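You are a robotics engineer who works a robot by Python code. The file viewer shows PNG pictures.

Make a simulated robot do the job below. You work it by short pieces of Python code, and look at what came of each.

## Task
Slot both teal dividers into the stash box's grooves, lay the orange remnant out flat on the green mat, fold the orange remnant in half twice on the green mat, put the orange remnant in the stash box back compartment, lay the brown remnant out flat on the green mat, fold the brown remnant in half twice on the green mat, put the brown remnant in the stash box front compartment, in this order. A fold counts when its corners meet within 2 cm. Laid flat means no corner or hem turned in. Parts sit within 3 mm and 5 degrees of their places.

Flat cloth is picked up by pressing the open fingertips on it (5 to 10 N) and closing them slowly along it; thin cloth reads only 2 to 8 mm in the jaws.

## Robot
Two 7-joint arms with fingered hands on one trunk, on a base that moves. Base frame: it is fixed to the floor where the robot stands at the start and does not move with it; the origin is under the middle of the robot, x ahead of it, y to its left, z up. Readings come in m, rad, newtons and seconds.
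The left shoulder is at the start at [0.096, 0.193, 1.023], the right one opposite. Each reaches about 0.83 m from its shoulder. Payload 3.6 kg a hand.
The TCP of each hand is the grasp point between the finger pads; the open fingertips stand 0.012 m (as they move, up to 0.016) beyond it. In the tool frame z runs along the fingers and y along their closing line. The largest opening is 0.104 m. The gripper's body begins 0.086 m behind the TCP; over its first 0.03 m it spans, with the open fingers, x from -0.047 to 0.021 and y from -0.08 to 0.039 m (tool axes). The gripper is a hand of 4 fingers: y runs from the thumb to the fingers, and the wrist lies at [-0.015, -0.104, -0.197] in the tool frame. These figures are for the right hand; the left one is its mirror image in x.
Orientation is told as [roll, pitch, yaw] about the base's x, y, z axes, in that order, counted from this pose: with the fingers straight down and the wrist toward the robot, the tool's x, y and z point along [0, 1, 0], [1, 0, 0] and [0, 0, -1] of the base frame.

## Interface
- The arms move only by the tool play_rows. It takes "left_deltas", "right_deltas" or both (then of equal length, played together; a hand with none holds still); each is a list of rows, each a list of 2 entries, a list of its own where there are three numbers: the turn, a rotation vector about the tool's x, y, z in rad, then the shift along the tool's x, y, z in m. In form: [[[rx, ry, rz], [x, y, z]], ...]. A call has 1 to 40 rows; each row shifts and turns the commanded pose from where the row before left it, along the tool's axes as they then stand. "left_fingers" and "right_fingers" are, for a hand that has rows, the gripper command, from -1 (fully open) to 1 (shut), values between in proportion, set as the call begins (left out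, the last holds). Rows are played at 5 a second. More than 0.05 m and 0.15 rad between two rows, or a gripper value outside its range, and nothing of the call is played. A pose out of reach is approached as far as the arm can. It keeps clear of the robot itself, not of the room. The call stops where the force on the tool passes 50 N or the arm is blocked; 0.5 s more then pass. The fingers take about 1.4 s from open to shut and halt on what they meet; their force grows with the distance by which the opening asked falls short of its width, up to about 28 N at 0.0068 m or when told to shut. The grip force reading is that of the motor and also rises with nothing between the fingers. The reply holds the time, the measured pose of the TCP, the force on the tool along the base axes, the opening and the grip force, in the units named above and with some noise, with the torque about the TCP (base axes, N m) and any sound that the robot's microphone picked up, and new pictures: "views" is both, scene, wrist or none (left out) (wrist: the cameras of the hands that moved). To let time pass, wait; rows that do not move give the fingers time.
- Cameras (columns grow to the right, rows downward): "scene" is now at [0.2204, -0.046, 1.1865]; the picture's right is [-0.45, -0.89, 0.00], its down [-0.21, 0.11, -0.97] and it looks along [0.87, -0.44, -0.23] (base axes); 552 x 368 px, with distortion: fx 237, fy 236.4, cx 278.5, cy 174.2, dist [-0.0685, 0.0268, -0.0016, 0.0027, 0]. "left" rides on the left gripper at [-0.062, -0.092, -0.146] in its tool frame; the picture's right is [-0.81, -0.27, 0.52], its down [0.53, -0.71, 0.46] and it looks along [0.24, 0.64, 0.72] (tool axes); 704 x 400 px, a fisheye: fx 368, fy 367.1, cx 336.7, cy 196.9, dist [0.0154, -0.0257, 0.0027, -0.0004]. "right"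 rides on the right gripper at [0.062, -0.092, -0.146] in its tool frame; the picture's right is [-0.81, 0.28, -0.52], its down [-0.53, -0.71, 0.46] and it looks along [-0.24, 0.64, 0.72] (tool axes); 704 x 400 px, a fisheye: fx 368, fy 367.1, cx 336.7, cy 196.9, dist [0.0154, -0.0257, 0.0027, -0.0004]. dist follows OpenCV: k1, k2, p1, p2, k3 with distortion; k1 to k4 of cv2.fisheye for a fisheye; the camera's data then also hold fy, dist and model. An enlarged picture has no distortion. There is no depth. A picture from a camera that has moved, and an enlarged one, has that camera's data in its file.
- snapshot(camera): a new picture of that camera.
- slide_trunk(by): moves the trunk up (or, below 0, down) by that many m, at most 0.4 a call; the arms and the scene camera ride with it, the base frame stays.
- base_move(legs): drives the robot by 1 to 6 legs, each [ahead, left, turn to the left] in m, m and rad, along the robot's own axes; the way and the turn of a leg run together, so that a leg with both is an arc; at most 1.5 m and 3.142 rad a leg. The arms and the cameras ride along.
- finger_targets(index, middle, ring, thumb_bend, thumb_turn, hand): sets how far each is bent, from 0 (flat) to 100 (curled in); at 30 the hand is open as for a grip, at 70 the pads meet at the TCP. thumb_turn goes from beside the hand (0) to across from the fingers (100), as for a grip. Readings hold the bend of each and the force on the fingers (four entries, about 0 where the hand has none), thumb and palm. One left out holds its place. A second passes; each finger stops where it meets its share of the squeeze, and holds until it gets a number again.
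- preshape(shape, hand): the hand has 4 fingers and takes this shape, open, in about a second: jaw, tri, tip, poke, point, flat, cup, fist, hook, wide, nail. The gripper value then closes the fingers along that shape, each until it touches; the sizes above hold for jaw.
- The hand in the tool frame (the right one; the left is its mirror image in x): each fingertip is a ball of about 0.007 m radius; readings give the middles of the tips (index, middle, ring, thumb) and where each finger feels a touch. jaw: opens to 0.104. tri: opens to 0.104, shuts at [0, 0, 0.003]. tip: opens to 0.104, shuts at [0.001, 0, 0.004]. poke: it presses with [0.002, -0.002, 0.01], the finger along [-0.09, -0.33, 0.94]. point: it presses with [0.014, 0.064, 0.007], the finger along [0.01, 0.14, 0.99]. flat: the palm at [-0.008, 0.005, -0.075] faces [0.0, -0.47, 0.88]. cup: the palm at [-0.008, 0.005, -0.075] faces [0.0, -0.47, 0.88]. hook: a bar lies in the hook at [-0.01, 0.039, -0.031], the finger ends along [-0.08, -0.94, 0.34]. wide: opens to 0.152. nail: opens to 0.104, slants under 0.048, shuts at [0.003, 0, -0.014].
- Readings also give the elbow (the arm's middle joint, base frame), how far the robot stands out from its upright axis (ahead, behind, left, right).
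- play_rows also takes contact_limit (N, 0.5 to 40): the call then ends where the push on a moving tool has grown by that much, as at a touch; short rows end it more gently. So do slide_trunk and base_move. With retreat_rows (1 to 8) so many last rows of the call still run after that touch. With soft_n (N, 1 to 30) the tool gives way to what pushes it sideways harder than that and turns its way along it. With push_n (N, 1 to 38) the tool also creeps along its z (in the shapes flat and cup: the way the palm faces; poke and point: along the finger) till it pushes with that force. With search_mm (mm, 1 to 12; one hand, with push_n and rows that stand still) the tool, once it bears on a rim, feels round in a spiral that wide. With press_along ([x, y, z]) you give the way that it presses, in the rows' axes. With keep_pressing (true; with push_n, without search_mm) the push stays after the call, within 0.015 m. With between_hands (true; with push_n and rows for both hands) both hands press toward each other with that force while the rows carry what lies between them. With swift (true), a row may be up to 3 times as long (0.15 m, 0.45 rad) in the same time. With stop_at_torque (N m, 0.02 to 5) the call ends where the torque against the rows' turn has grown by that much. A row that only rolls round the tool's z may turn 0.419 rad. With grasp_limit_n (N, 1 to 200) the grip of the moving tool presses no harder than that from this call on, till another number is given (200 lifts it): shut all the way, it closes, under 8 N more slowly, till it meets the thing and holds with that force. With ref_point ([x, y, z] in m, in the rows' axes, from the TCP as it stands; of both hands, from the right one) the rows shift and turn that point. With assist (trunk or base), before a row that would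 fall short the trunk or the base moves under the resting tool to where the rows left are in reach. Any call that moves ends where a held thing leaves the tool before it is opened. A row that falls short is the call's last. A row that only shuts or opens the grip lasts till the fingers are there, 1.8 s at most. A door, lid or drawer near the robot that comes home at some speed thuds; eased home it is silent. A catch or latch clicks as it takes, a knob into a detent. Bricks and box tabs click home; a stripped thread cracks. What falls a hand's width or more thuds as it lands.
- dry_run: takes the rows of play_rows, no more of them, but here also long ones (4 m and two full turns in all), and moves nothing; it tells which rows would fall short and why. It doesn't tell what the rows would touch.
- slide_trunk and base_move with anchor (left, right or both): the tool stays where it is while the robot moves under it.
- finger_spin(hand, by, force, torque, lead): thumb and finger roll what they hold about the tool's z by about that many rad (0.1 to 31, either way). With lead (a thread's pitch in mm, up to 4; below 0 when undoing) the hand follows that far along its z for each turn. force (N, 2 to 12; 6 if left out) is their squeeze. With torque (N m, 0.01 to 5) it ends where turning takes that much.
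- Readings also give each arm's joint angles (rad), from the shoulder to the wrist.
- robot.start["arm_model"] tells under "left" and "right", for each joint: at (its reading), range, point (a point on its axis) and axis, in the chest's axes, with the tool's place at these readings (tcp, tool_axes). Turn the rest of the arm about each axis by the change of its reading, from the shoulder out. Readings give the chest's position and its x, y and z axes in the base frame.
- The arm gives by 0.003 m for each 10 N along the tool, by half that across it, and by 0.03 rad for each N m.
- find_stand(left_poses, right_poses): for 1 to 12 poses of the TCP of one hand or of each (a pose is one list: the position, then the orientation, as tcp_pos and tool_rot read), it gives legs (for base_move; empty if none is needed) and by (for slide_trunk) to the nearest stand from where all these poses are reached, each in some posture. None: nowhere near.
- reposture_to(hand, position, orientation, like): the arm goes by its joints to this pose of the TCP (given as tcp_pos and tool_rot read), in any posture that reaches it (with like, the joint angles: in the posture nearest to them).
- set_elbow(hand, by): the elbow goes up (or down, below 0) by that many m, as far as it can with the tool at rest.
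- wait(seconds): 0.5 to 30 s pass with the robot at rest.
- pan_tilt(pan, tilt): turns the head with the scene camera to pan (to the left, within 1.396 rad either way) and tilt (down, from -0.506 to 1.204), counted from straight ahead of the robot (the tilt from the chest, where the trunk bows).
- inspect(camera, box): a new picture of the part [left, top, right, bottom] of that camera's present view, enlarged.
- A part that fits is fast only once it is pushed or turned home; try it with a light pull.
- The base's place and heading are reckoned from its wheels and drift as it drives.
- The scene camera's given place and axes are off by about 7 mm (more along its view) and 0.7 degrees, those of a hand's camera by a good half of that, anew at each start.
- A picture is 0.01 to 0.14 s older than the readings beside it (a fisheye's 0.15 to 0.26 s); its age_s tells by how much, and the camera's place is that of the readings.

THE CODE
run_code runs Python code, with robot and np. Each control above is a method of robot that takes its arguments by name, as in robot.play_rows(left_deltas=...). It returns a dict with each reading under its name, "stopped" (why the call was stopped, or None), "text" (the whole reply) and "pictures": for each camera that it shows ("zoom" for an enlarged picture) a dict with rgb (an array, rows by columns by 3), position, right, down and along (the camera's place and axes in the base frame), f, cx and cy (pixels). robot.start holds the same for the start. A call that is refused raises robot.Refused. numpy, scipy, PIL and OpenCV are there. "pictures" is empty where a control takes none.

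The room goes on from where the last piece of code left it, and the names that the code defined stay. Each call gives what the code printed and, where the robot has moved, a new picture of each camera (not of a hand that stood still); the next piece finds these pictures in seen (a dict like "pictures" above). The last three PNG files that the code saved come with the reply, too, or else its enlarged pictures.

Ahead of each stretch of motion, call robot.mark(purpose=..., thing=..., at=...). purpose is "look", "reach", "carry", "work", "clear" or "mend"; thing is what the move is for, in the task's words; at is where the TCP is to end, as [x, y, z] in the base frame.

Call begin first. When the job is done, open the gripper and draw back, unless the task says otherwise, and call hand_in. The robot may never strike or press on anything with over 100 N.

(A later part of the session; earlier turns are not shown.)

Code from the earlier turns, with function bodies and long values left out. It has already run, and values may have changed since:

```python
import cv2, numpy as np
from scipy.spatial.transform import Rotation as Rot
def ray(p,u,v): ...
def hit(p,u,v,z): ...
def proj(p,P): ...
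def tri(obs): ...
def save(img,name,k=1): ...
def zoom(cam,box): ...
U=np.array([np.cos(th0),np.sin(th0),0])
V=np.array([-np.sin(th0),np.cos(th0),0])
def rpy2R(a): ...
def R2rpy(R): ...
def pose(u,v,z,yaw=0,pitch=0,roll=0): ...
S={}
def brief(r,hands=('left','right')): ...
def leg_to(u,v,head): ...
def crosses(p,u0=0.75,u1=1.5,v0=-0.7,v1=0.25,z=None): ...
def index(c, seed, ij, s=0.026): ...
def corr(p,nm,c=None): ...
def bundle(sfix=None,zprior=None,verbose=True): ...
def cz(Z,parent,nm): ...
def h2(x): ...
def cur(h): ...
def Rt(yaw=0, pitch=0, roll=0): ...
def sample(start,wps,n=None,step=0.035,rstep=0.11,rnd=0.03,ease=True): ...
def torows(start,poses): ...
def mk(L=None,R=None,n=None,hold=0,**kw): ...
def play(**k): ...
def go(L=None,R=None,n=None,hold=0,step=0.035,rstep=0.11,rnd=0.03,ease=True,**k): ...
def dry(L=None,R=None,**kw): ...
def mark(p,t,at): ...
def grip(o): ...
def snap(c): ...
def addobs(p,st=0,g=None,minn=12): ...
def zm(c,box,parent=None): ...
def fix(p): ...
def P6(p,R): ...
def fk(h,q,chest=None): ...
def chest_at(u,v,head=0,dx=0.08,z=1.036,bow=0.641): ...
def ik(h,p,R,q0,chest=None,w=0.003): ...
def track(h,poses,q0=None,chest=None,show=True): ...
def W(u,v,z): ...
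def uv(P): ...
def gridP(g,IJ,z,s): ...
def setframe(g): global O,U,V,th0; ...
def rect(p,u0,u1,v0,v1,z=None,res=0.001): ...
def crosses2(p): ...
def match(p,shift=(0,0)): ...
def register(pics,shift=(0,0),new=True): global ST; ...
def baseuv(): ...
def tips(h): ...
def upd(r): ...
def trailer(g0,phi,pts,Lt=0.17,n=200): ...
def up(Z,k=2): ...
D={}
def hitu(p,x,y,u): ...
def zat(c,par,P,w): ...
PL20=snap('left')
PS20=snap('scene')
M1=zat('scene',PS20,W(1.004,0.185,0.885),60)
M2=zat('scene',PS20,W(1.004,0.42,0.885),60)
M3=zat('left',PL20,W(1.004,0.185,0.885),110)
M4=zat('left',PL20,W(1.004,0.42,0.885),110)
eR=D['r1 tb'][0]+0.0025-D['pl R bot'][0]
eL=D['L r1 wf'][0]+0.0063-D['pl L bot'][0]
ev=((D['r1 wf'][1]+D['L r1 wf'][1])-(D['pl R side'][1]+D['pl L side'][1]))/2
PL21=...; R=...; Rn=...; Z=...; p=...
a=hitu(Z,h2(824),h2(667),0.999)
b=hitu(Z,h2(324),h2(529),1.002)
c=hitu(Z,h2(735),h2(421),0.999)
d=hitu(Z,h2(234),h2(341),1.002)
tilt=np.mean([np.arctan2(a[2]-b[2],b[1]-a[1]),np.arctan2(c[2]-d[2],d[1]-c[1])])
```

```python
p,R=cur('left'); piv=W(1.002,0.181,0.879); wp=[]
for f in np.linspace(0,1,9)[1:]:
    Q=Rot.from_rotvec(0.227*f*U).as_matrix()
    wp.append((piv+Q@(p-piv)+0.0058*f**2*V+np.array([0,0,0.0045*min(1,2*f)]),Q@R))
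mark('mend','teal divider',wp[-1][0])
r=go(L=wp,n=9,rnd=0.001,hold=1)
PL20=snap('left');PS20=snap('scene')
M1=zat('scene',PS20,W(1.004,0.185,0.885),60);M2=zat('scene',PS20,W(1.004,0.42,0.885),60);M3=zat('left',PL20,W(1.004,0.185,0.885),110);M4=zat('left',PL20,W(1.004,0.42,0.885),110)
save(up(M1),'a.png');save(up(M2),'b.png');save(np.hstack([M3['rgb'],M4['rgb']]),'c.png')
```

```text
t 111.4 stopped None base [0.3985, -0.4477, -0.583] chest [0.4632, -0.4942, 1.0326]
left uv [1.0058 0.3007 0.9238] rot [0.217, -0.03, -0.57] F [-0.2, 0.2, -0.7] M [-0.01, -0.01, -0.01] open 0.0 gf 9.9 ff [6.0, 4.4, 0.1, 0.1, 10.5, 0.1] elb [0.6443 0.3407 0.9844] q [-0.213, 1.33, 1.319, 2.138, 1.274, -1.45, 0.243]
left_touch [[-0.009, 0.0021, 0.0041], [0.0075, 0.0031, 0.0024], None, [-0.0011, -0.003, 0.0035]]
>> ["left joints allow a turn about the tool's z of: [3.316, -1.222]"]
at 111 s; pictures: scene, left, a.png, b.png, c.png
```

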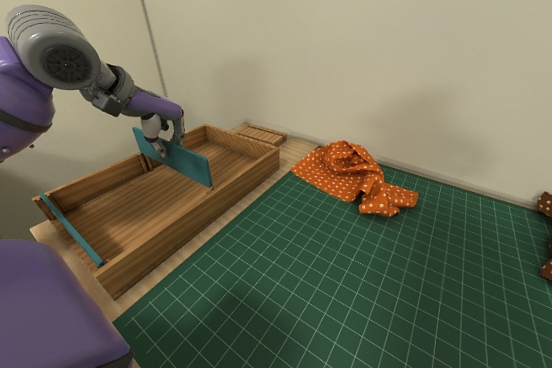

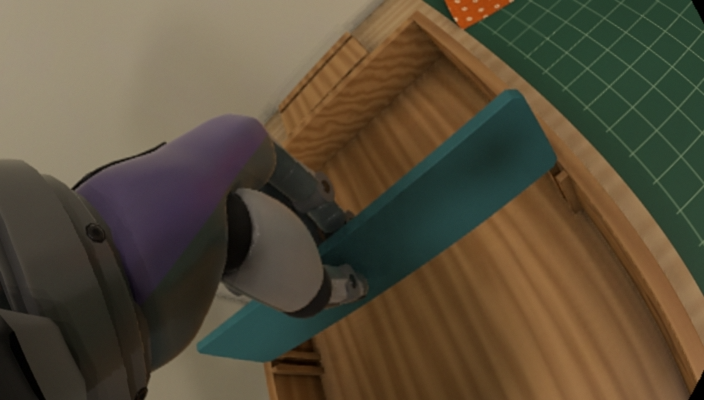

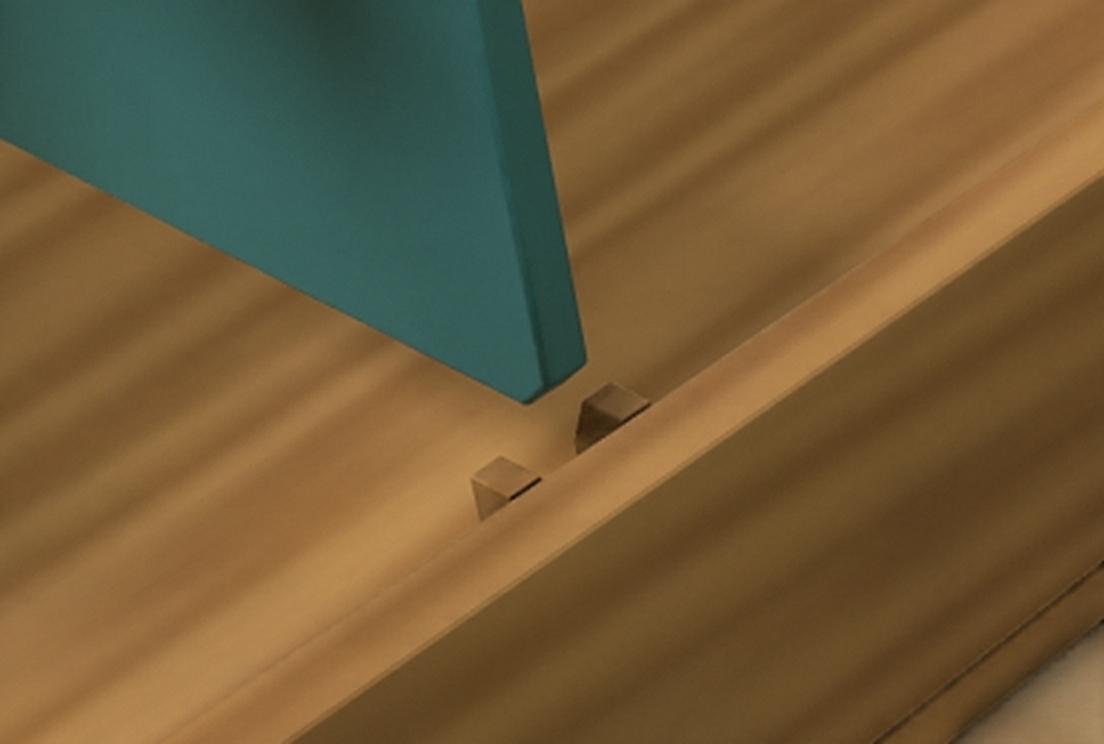

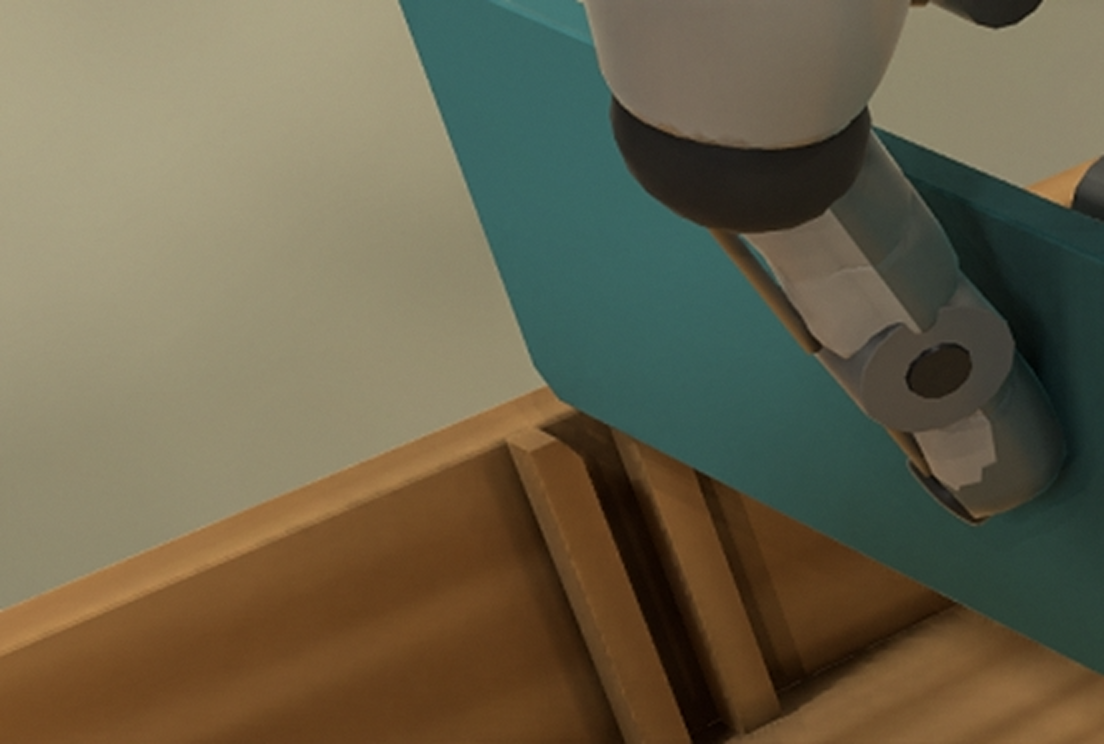

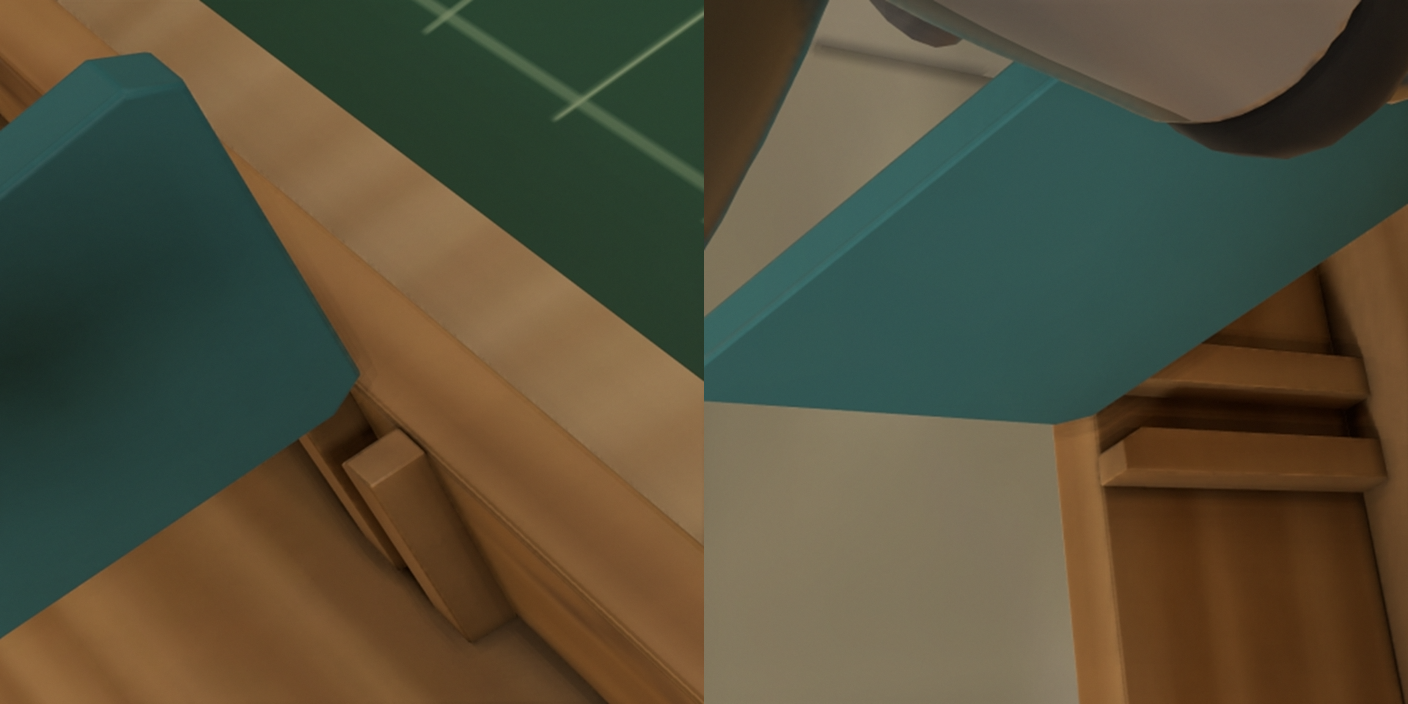

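```python
for n,A,a,B,b in [('pl R bot',M1,(526,405),M3,(334,414)),('pl R side',M1,(543,390),M3,(360,375)),('r1 tb',M1,(498,457),M3,(342,463)),('r1 tf',M1,(471,477),M3,(374,488)),('r1 wf',M1,(511,499),M3,(424,453)),('pl L bot',M2,(560,399),M4,(393,416)),('pl L side',M2,(535,366),M4,(352,424)),('L r1 wf',M2,(504,440),M4,(397,481))]:
    X,e=tri([(A,h2(a[0]),h2(a[1])),(B,*b)]);print(n,uv(X),e);D[n]=uv(X)
eR=D['r1 tb'][0]+0.0025-D['pl R bot'][0]; eL=D['L r1 wf'][0]+0.0063-D['pl L bot'][0]
print(eR,eL,'gaps',D['pl R side'][1]-D['r1 wf'][1],D['L r1 wf'][1]-D['pl L side'][1])
print(uv(hit(M3,354,385,D['r1 wf'][2])),uv(hit(M3,600,600,D['r1 wf'][2])))
```

```text
pl R bot [0.999  0.1858 0.8847] [0.0004, 0.0004]
pl R side [0.9987 0.1821 0.8886] [0.0002, 0.0002]
r1 tb [0.9965 0.1882 0.879 ] [0.0001, 0.0001]
r1 tf [0.9923 0.1878 0.8792] [0.0004, 0.0004]
r1 wf [0.9925 0.1822 0.8789] [0.0002, 0.0002]
pl L bot [1.001  0.4167 0.8851] [0.0002, 0.0002]
pl L side [1.002  0.4223 0.8878] [0.0001, 0.0001]
L r1 wf [0.9961 0.4256 0.8783] [0.0003, 0.0003]
-3.7544805466915854e-05 0.0013796558957519522 gaps -0.00011125962646341137 0.0033642082957006103
[1.0032 0.1819 0.8789] [0.9703 0.1815 0.8789]
at 111 s; pictures: none, as the robot has not moved
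```

```python
p,R=cur('left');Rn=Rot.from_euler('z',-0.004).as_matrix()@R; p=p+0.0004*U+0.0018*V
mark('work','teal divider',p+np.array([0,0,-0.057]))
r=go(L=[(p+np.array([0,0,-0.002]),Rn),(p+np.array([0,0,-0.018]),Rn)],n=7,rnd=0.001,ease=False,contact_limit=5)
PL22=snap('left');Z=zm('scene',[120,110,240,200]);save(up(Z),'a.png')
M3=zat('left',PL22,W(1.004,0.185,0.885),110);M4=zat('left',PL22,W(1.004,0.42,0.885),110);save(np.hstack([M3['rgb'],M4['rgb']]),'c.png')
```

```text
t 113.0 stopped stopped in row 5 (left hand): the force on the tool changed by as much as was asked; the commanded pose now lies on the row's line, as far along as the tool got base [0.3984, -0.4477, -0.583] chest [0.463, -0.4942, 1.0326]
left uv [1.0068 0.3039 0.9192] rot [0.217, -0.029, -0.577] F [-0.4, 0.0, 0.7] M [-0.01, 0.02, -0.03] open 0.0 gf 10.3 ff [6.2, 4.9, 0.0, 0.0, 10.9, 0.0] elb [0.6442 0.3405 0.9841] q [-0.215, 1.319, 1.306, 2.135, 1.271, -1.431, 0.225]
left_touch [[-0.008, 0.003, 0.0041], [0.0085, 0.0028, 0.0024], None, [-0.0013, -0.0025, 0.0039]]
>> ["left joints allow a turn about the tool's z of: [3.316, -1.222]", "stopped in row 5 (left hand): the force on the tool changed by as much as was asked; the commanded pose now lies on the row's line, as far along as the tool got"]
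at 113 s; pictures: scene, left, a.png, c.png
```

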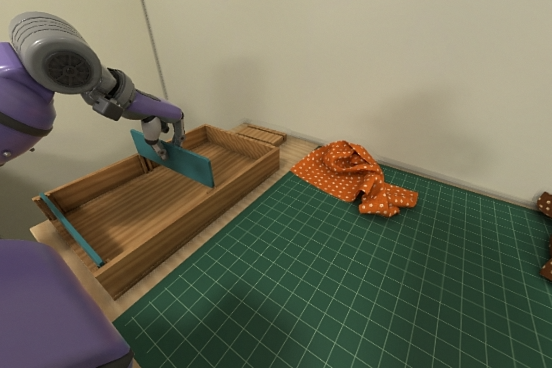

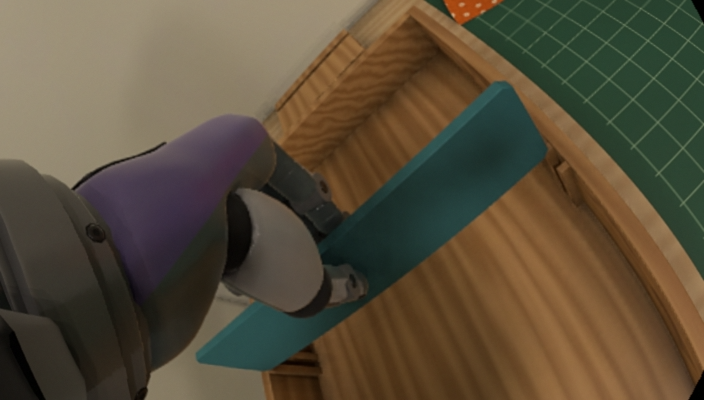

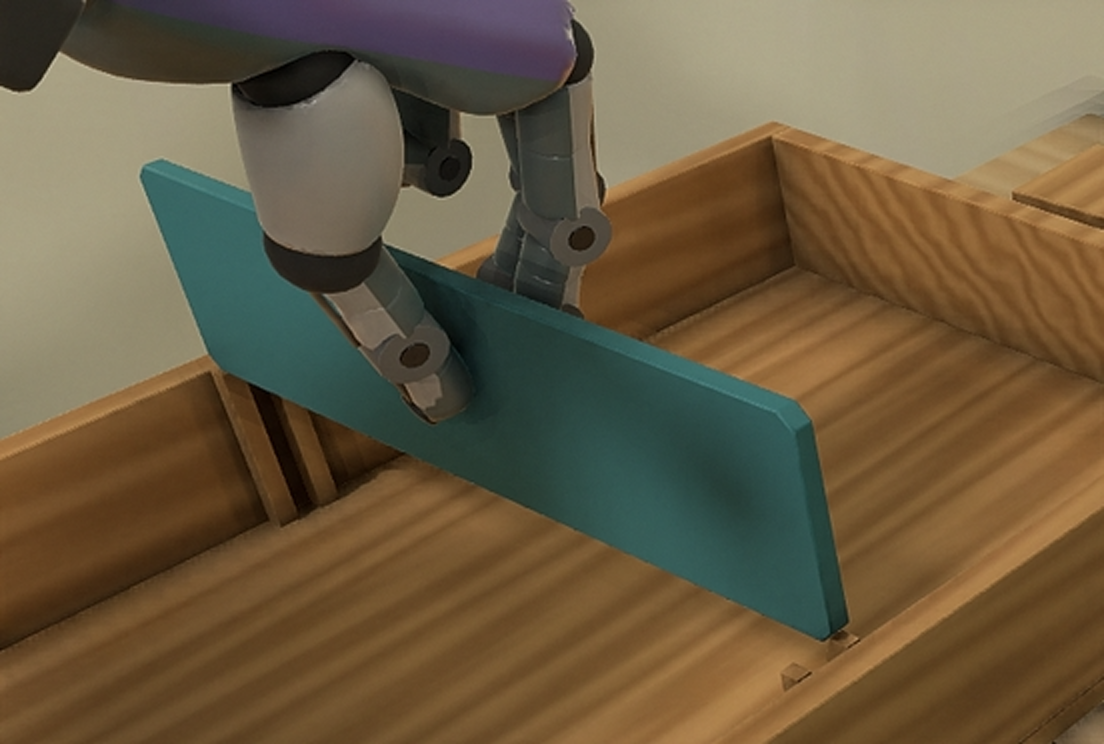

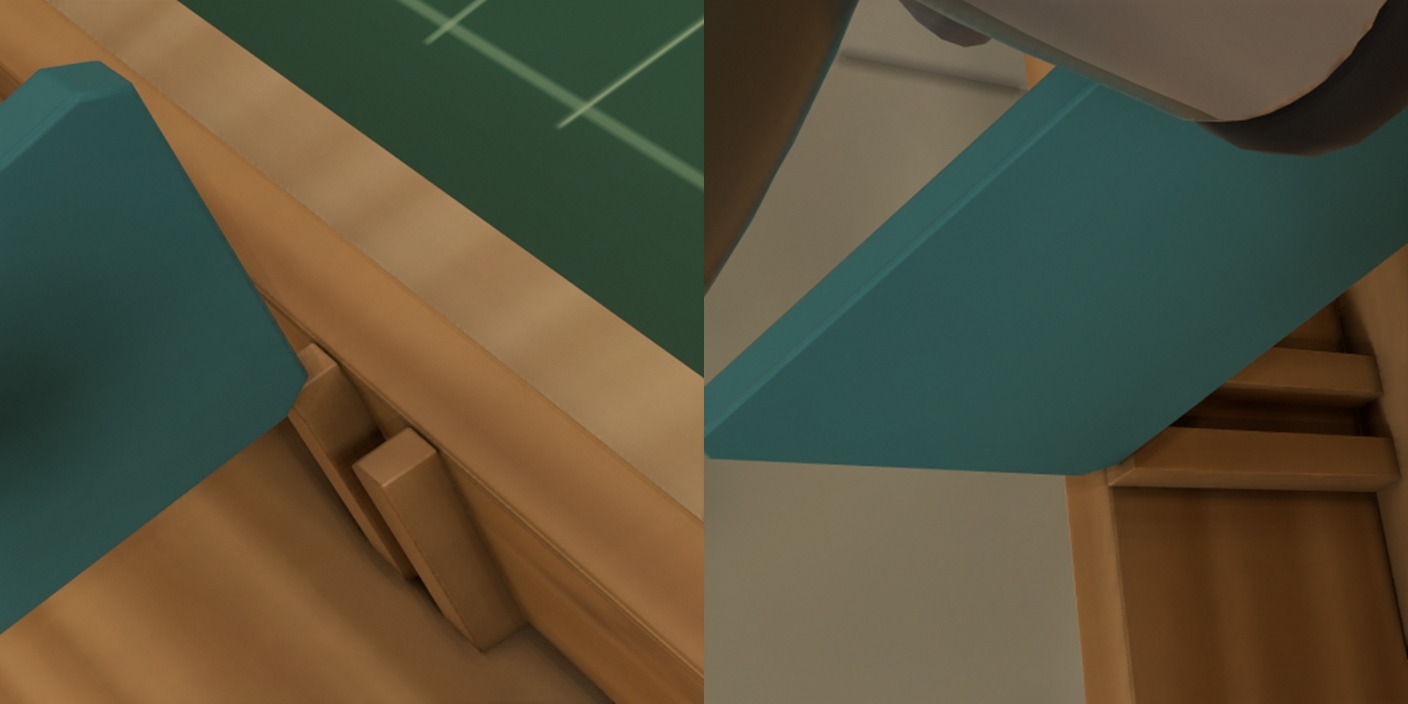

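```python
print(S['left_fingertips'])
p,R=cur('left')
r=go(L=[(p+np.array([0,0,0.004]),R)],n=3,hold=2)
print(S['left_fingertips'])
def look_mid():
    global PL20,PS20,M1,M2,M3,M4
    PL20=snap('left');PS20=snap('scene')
    M1=zat('scene',PS20,W(1.004,0.185,0.885),60);M2=zat('scene',PS20,W(1.004,0.42,0.885),60);M3=zat('left',PL20,W(1.004,0.185,0.885),110);M4=zat('left',PL20,W(1.004,0.42,0.885),110)
    save(up(M1),'a.png');save(up(M2),'b.png');save(np.hstack([M3['rgb'],M4['rgb']]),'c.png')
look_mid()
```

```text
[[-0.0083, 0.0074, 0.0043], [0.0092, 0.0086, 0.0035], [0.0253, -0.0038, -0.0662], [-0.0006, -0.0073, 0.0034]]
t 114.0 stopped None base [0.3984, -0.4477, -0.583] chest [0.4632, -0.4942, 1.0326]
left uv [1.0054 0.3037 0.9228] rot [0.217, -0.029, -0.577] F [0.6, -0.2, -1.0] M [0.02, -0.02, 0.0] open 0.0 gf 10.1 ff [5.8, 5.2, 0.0, 0.0, 11.0, 0.1] elb [0.6442 0.3405 0.9841] q [-0.208, 1.323, 1.312, 2.135, 1.278, -1.443, 0.223]
left_touch [[-0.0091, 0.0034, 0.0039], [0.0084, 0.0031, 0.004], None, [-0.0012, -0.0033, 0.0033]]
>> ["left joints allow a turn about the tool's z of: [3.316, -1.222]"]
[[-0.0097, 0.0079, 0.0035], [0.0085, 0.0086, 0.0038], [0.0253, -0.0038, -0.0662], [-0.0006, -0.0073, 0.0034]]
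at 114 s; pictures: scene, left, a.png, b.png, c.png
```

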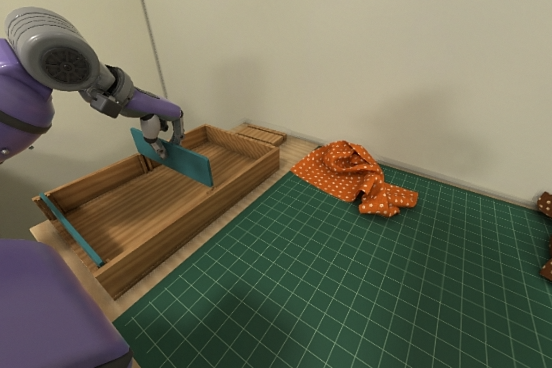

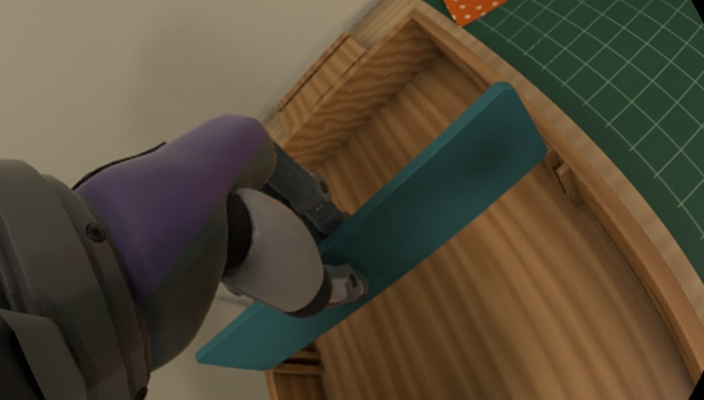

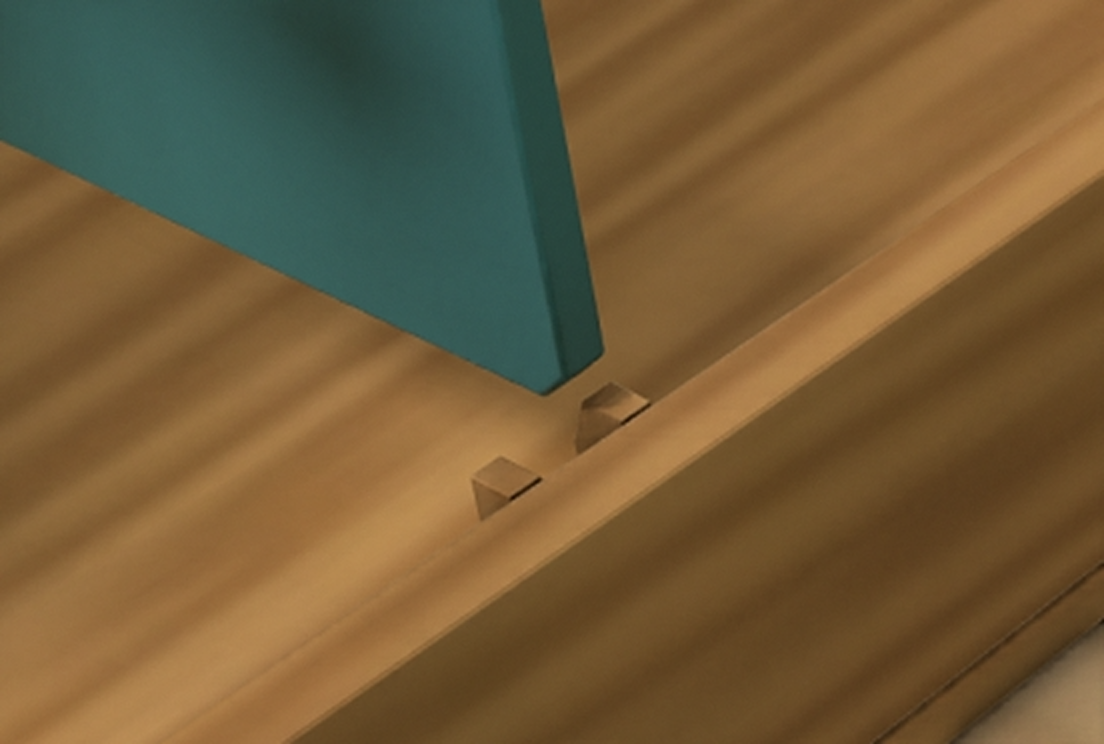

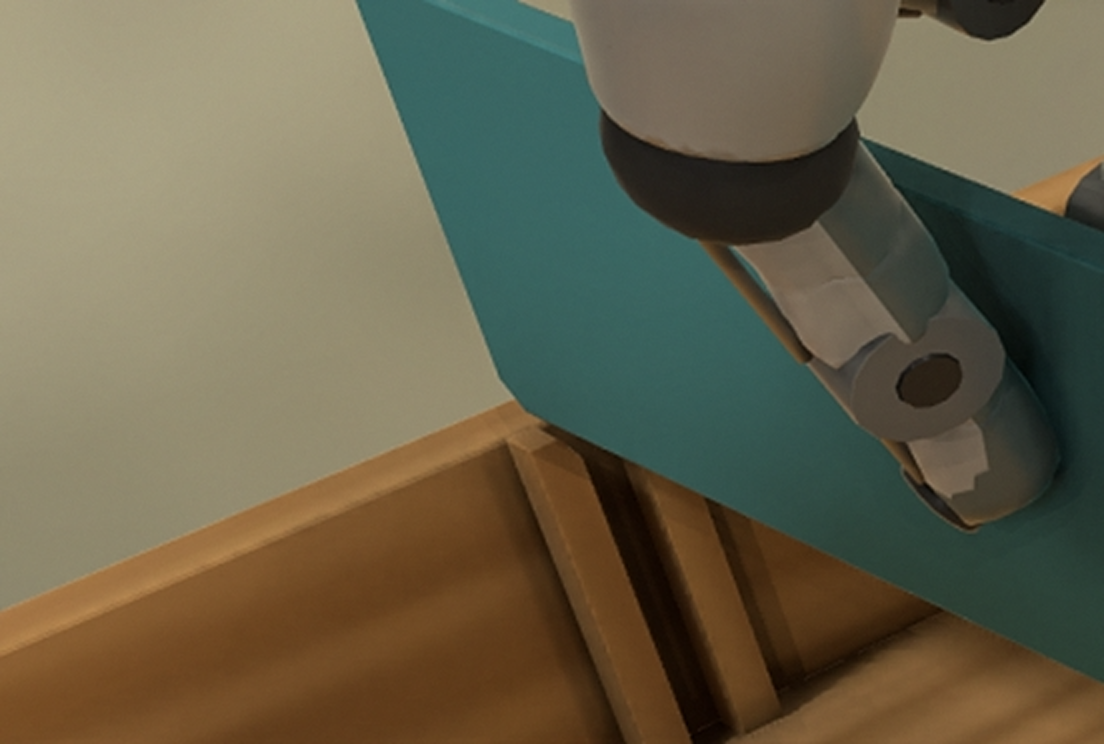

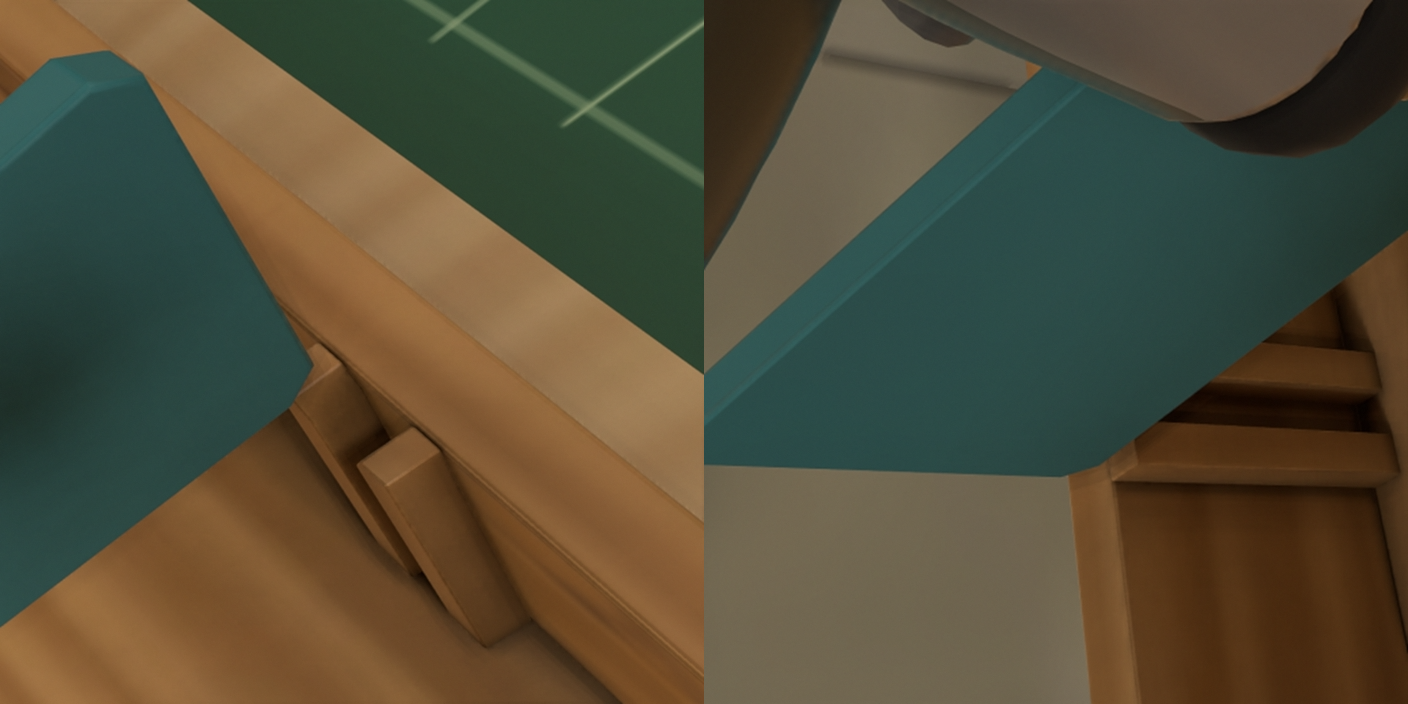

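```python
for n,A,a,B,b in [('pl R bot',M1,(545,396),M3,(296,398)),('pl R side',M1,(562,381),M3,(314,364)),('r1 tb',M1,(498,457),M3,(357,461)),('r1 tf',M1,(471,477),M3,(389,486)),('r1 wf',M1,(511,499),M3,(441,451)),('pl L bot',M2,(525,410),M4,(400,464)),('pl L side',M2,(500,378),M4,(358,477)),('L r1 wf',M2,(504,440),M4,(410,478))]:
    X,e=tri([(A,h2(a[0]),h2(a[1])),(B,*b)]);print(n,uv(X),e);D[n]=uv(X)
eR=D['r1 tb'][0]+0.0025-D['pl R bot'][0]; eL=D['L r1 wf'][0]+0.0063-D['pl L bot'][0]
gR,gL=D['pl R side'][1]-D['r1 wf'][1],D['L r1 wf'][1]-D['pl L side'][1]
print(eR,eL,'gaps',gR,gL)
p,R=cur('left');Rn=Rot.from_euler('z',(eR-eL)/0.233).as_matrix()@R
r=go(L=[(p+(eR+eL)/2*U+(0.0017-gR)*V+np.array([0,0,-0.001]),Rn)],n=4,hold=1)
look_mid()
```

```text
pl R bot [1.003  0.1868 0.8837] [0.0005, 0.0005]
pl R side [1.0031 0.1837 0.887 ] [0.0006, 0.0006]
r1 tb [0.9955 0.1868 0.8803] [0.0001, 0.0001]
r1 tf [0.9914 0.1865 0.8804] [0.0004, 0.0004]
r1 wf [0.9914 0.1808 0.8801] [0.0004, 0.0004]
pl L bot [0.9945 0.4142 0.8869] [0.0011, 0.0011]
pl L side [0.9953 0.4202 0.8893] [0.0013, 0.0013]
L r1 wf [0.9937 0.4191 0.8817] [0.0002, 0.0002]
-0.005056831195426326 0.005519659807422972 gaps 0.002838955190748227 -0.0010840443663828747
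t 115.3 stopped None base [0.3984, -0.4477, -0.583] chest [0.4632, -0.4942, 1.0326]
left uv [1.0064 0.3019 0.9208] rot [0.219, -0.029, -0.616] F [-0.3, 0.4, 0.0] M [-0.01, -0.02, 0.0] open 0.0 gf 10.1 ff [5.7, 5.2, 0.0, 0.0, 11.0, 0.1] elb [0.6445 0.3419 0.9826] q [-0.204, 1.319, 1.309, 2.128, 1.299, -1.428, 0.178]
left_touch [[-0.0095, 0.0034, 0.004], [0.0083, 0.0025, 0.004], None, [-0.0005, -0.003, 0.0036]]
>> ["left joints allow a turn about the tool's z of: [3.142, -1.222]"]
at 115 s; pictures: scene, a.png, b.png, c.png
```

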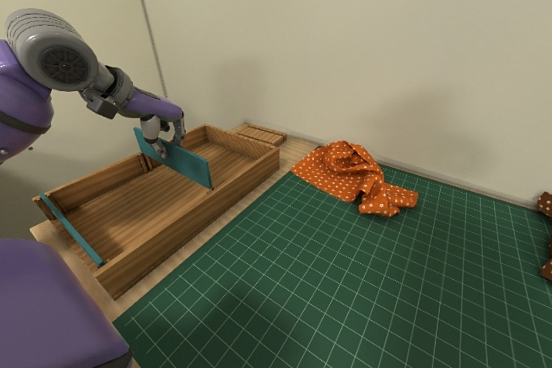

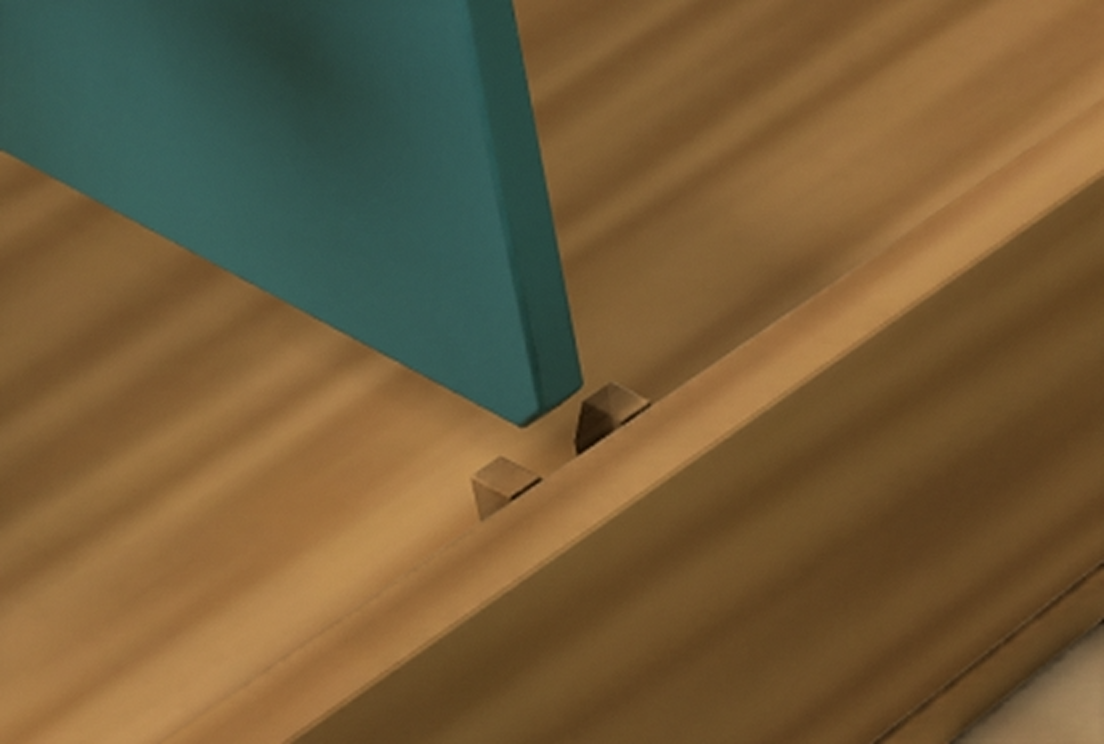

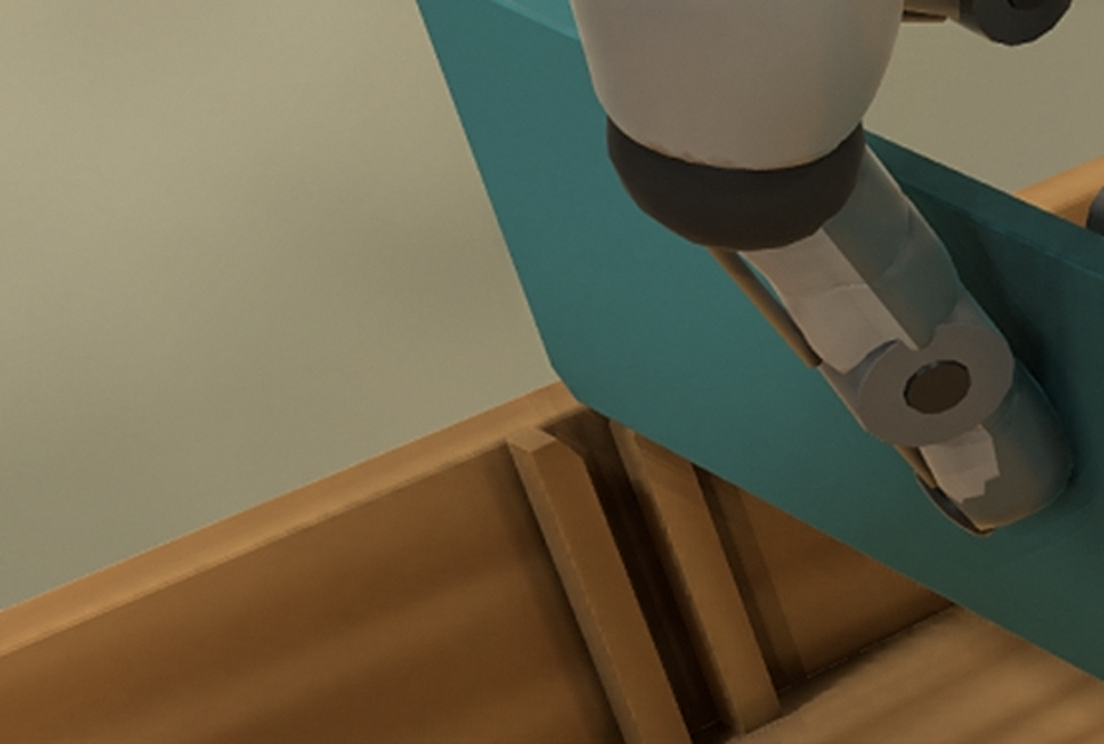

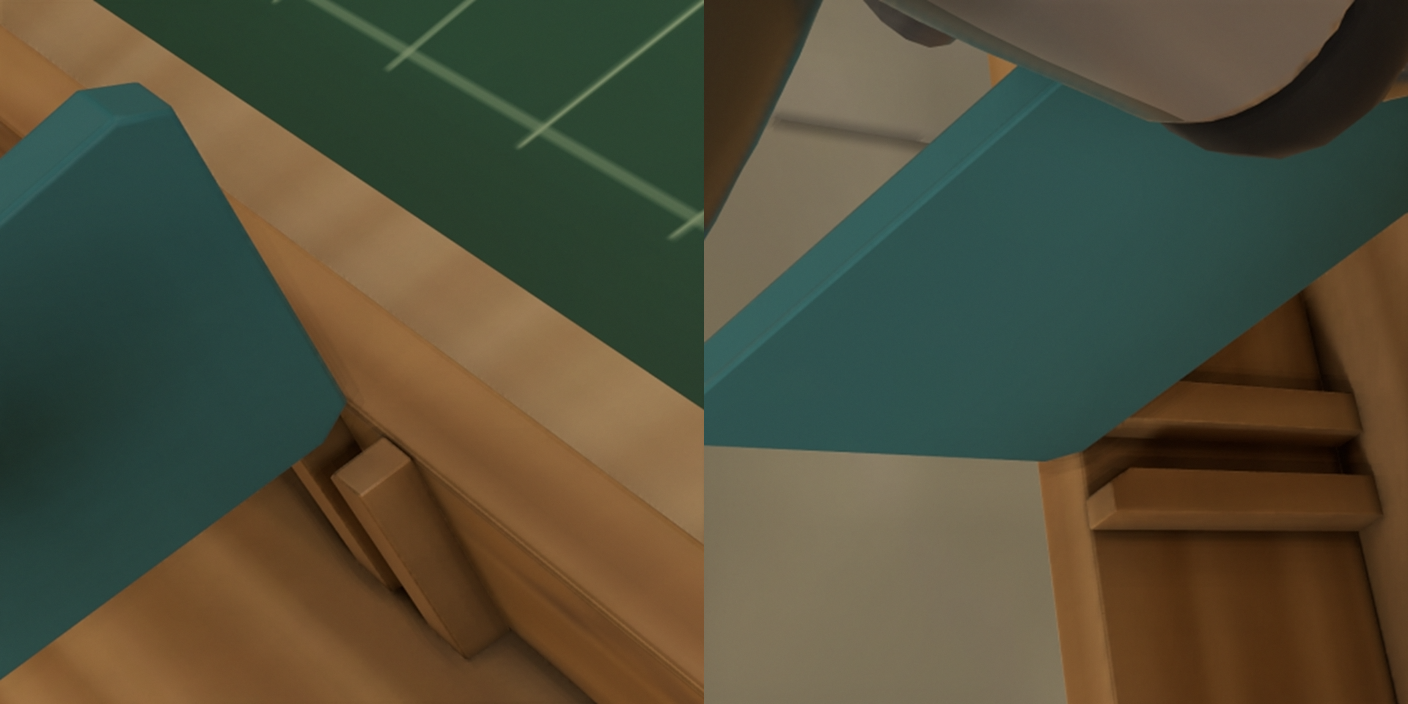

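```python
for n,A,a,B,b in [('pl R bot',M1,(522,428),M3,(323,440)),('pl R side',M1,(538,413),M3,(346,403)),('r1 tb',M1,(498,457),M3,(332,475)),('r1 wf',M1,(511,499),M3,(412,461)),('pl L bot',M2,(577,400),M4,(381,450)),('pl L side',M2,(552,367),M4,(340,461)),('L r1 wf',M2,(504,440),M4,(383,527))]:
    X,e=tri([(A,h2(a[0]),h2(a[1])),(B,*b)]);print(n,uv(X),e);D[n]=uv(X)
eR=D['r1 tb'][0]+0.0025-D['pl R bot'][0]; eL=D['L r1 wf'][0]+0.0063-D['pl L bot'][0]
gR,gL=D['pl R side'][1]-D['r1 wf'][1],D['L r1 wf'][1]-D['pl L side'][1]
print(eR,eL,'gaps',gR,gL)
if max(abs(eR),abs(eL))<0.003:
    p,R=cur('left');Rn=Rot.from_euler('z',0.7*(eR-eL)/0.233).as_matrix()@R; p=p+0.35*(eR+eL)*U+0.6*(0.0016-gR)*V
    r=go(L=[(p+np.array([0,0,-0.001]),Rn),(p+np.array([0,0,-0.016]),Rn)],n=6,rnd=0.0005,ease=False,contact_limit=5)
    look_mid()
```

```text
pl R bot [0.9996 0.1876 0.881 ] [0.0, 0.0]
pl R side [0.9993 0.184  0.8848] [0.0, 0.0]
r1 tb [0.9973 0.1893 0.878 ] [0.0001, 0.0001]
r1 wf [0.9933 0.1832 0.8779] [0.0002, 0.0002]
pl L bot [1.0065 0.4261 0.8792] [0.0006, 0.0006]
pl L side [1.0074 0.4318 0.882 ] [0.0005, 0.0005]
L r1 wf [0.9996 0.4347 0.8737] [0.0004, 0.0004]
0.0001838246518360842 -0.0006081884994761921 gaps 0.000743818163282034 0.002922991623742266
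t 116.9 stopped None base [0.3984, -0.4477, -0.583] chest [0.463, -0.4944, 1.0326]
left uv [1.0055 0.3011 0.9041] rot [0.22, -0.027, -0.616] F [-0.9, -0.8, 0.1] M [0.05, -0.01, 0.01] open 0.0 gf 9.9 ff [5.5, 5.5, 0.0, 0.1, 11.4, 0.0] elb [0.6352 0.3421 0.9756] q [-0.218, 1.295, 1.274, 2.145, 1.267, -1.389, 0.185]
left_touch [[-0.0096, 0.0031, 0.004], [0.0083, 0.0029, 0.0027], None, [-0.0012, -0.003, 0.0041]]
>> ["left joints allow a turn about the tool's z of: [3.316, -2.793]"]
at 117 s; pictures: scene, left, a.png, b.png, c.png
```

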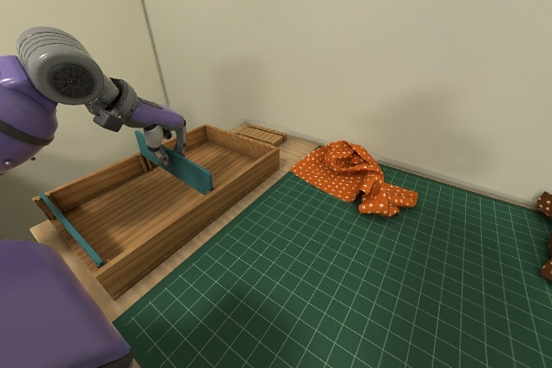

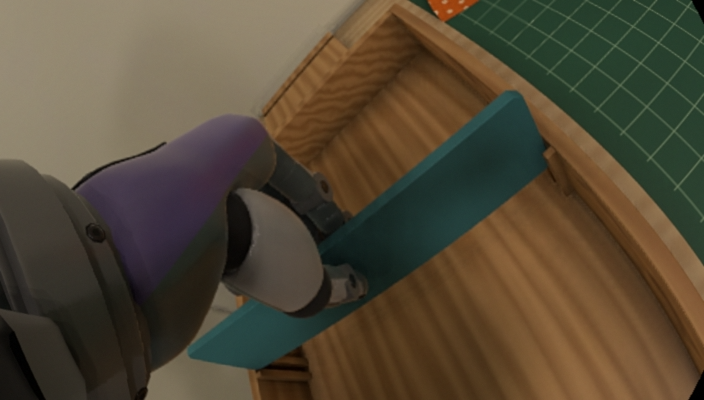

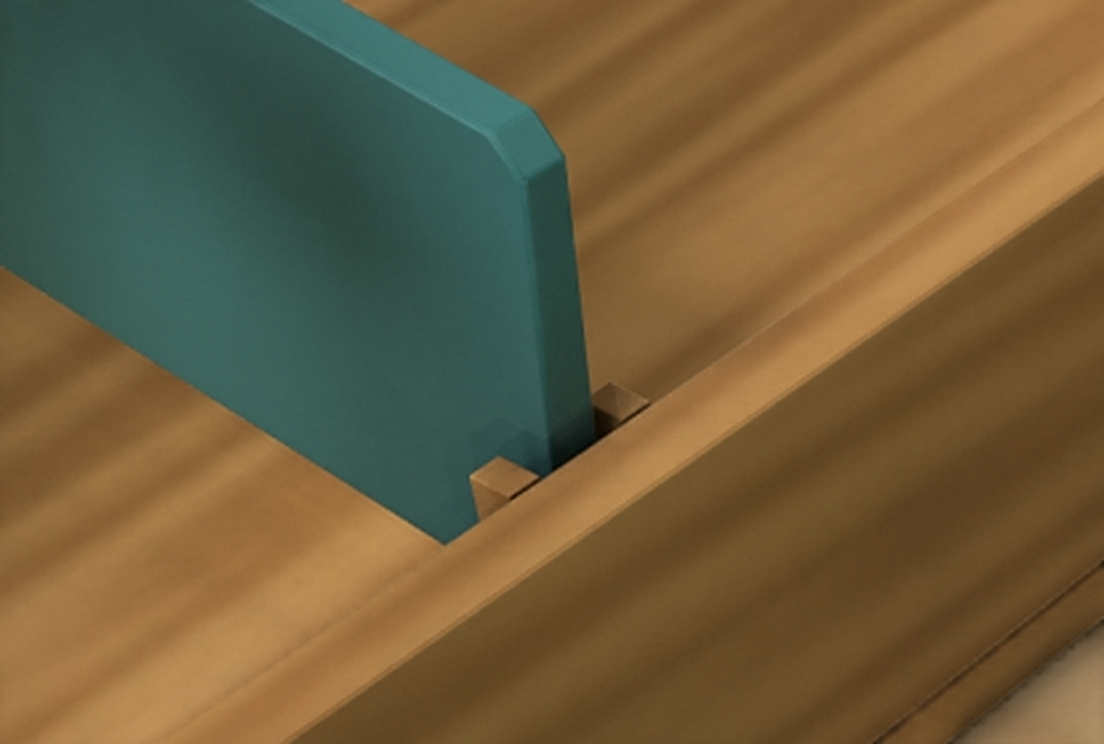

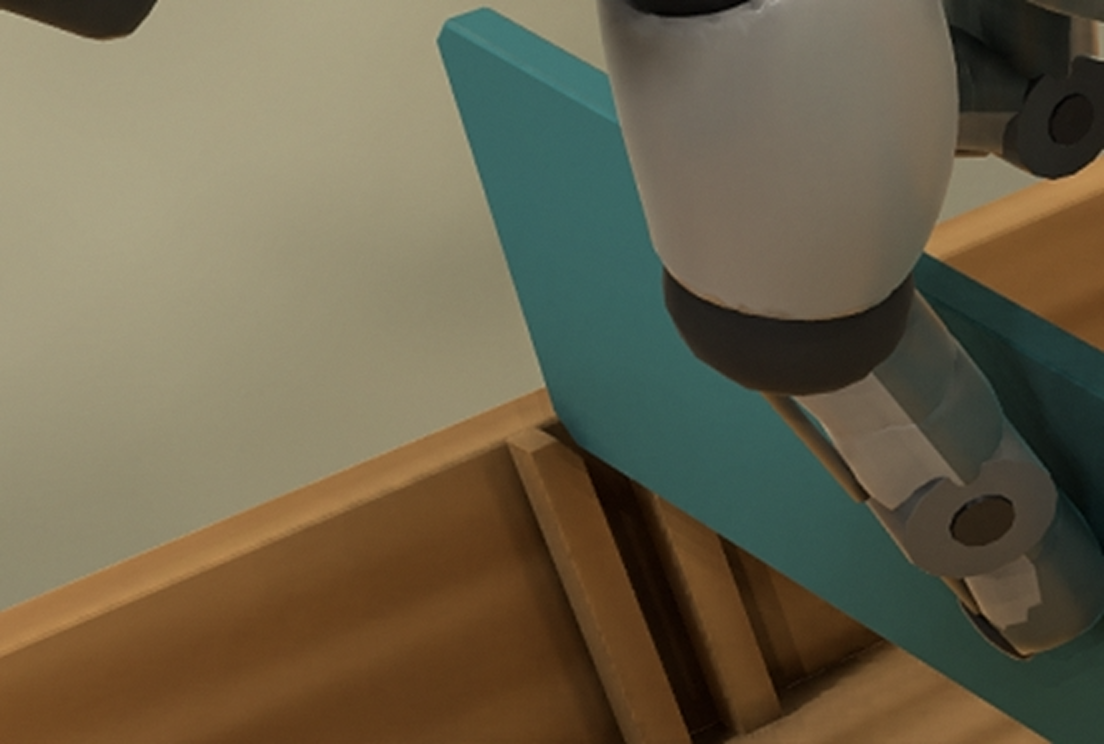

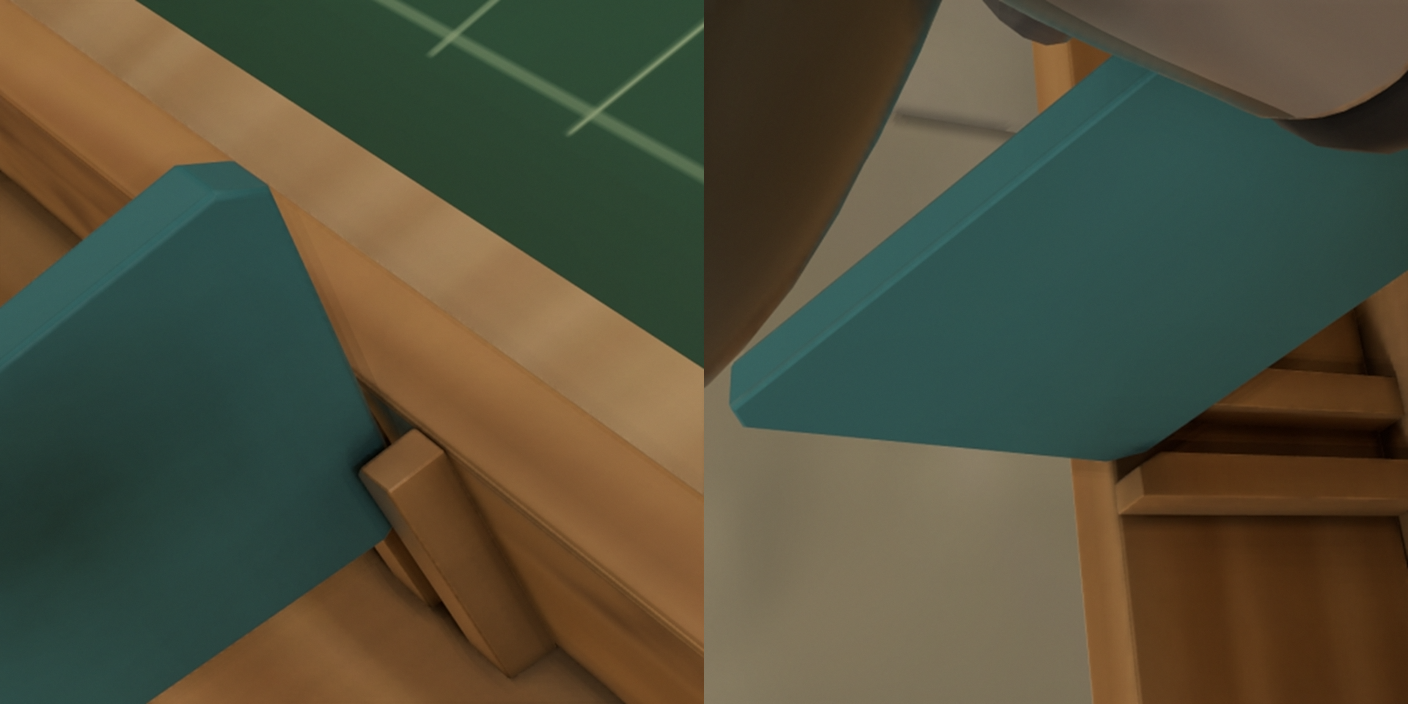

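```python
p,R=cur('left');Q=Rot.from_rotvec(-0.08*U).as_matrix()
r=go(L=[(p-0.0013*V+np.array([0,0,0.001]),Rot.from_rotvec(-0.015*U).as_matrix()@R),(p+0.0005*V+np.array([0,0,-0.008]),Q@R)],n=7,rnd=0.0005,ease=False,contact_limit=5)
look_mid()
```

```text
t 118.7 stopped None base [0.3985, -0.4477, -0.583] chest [0.4632, -0.4943, 1.0326]
left uv [1.0058 0.3044 0.898 ] rot [0.138, -0.034, -0.614] F [0.3, -0.4, -0.7] M [-0.01, 0.02, 0.02] open 0.0 gf 9.8 ff [5.7, 5.1, 0.1, 0.0, 10.9, 0.0] elb [0.6338 0.3395 0.9725] q [-0.209, 1.271, 1.257, 2.103, 1.326, -1.354, 0.162]
left_touch [[-0.009, 0.0029, 0.0044], [0.008, 0.003, 0.0032], None, [0.0002, -0.0033, 0.004]]
>> ["left joints allow a turn about the tool's z of: [3.142, -1.396]"]
at 119 s; pictures: scene, left, a.png, b.png, c.png
```

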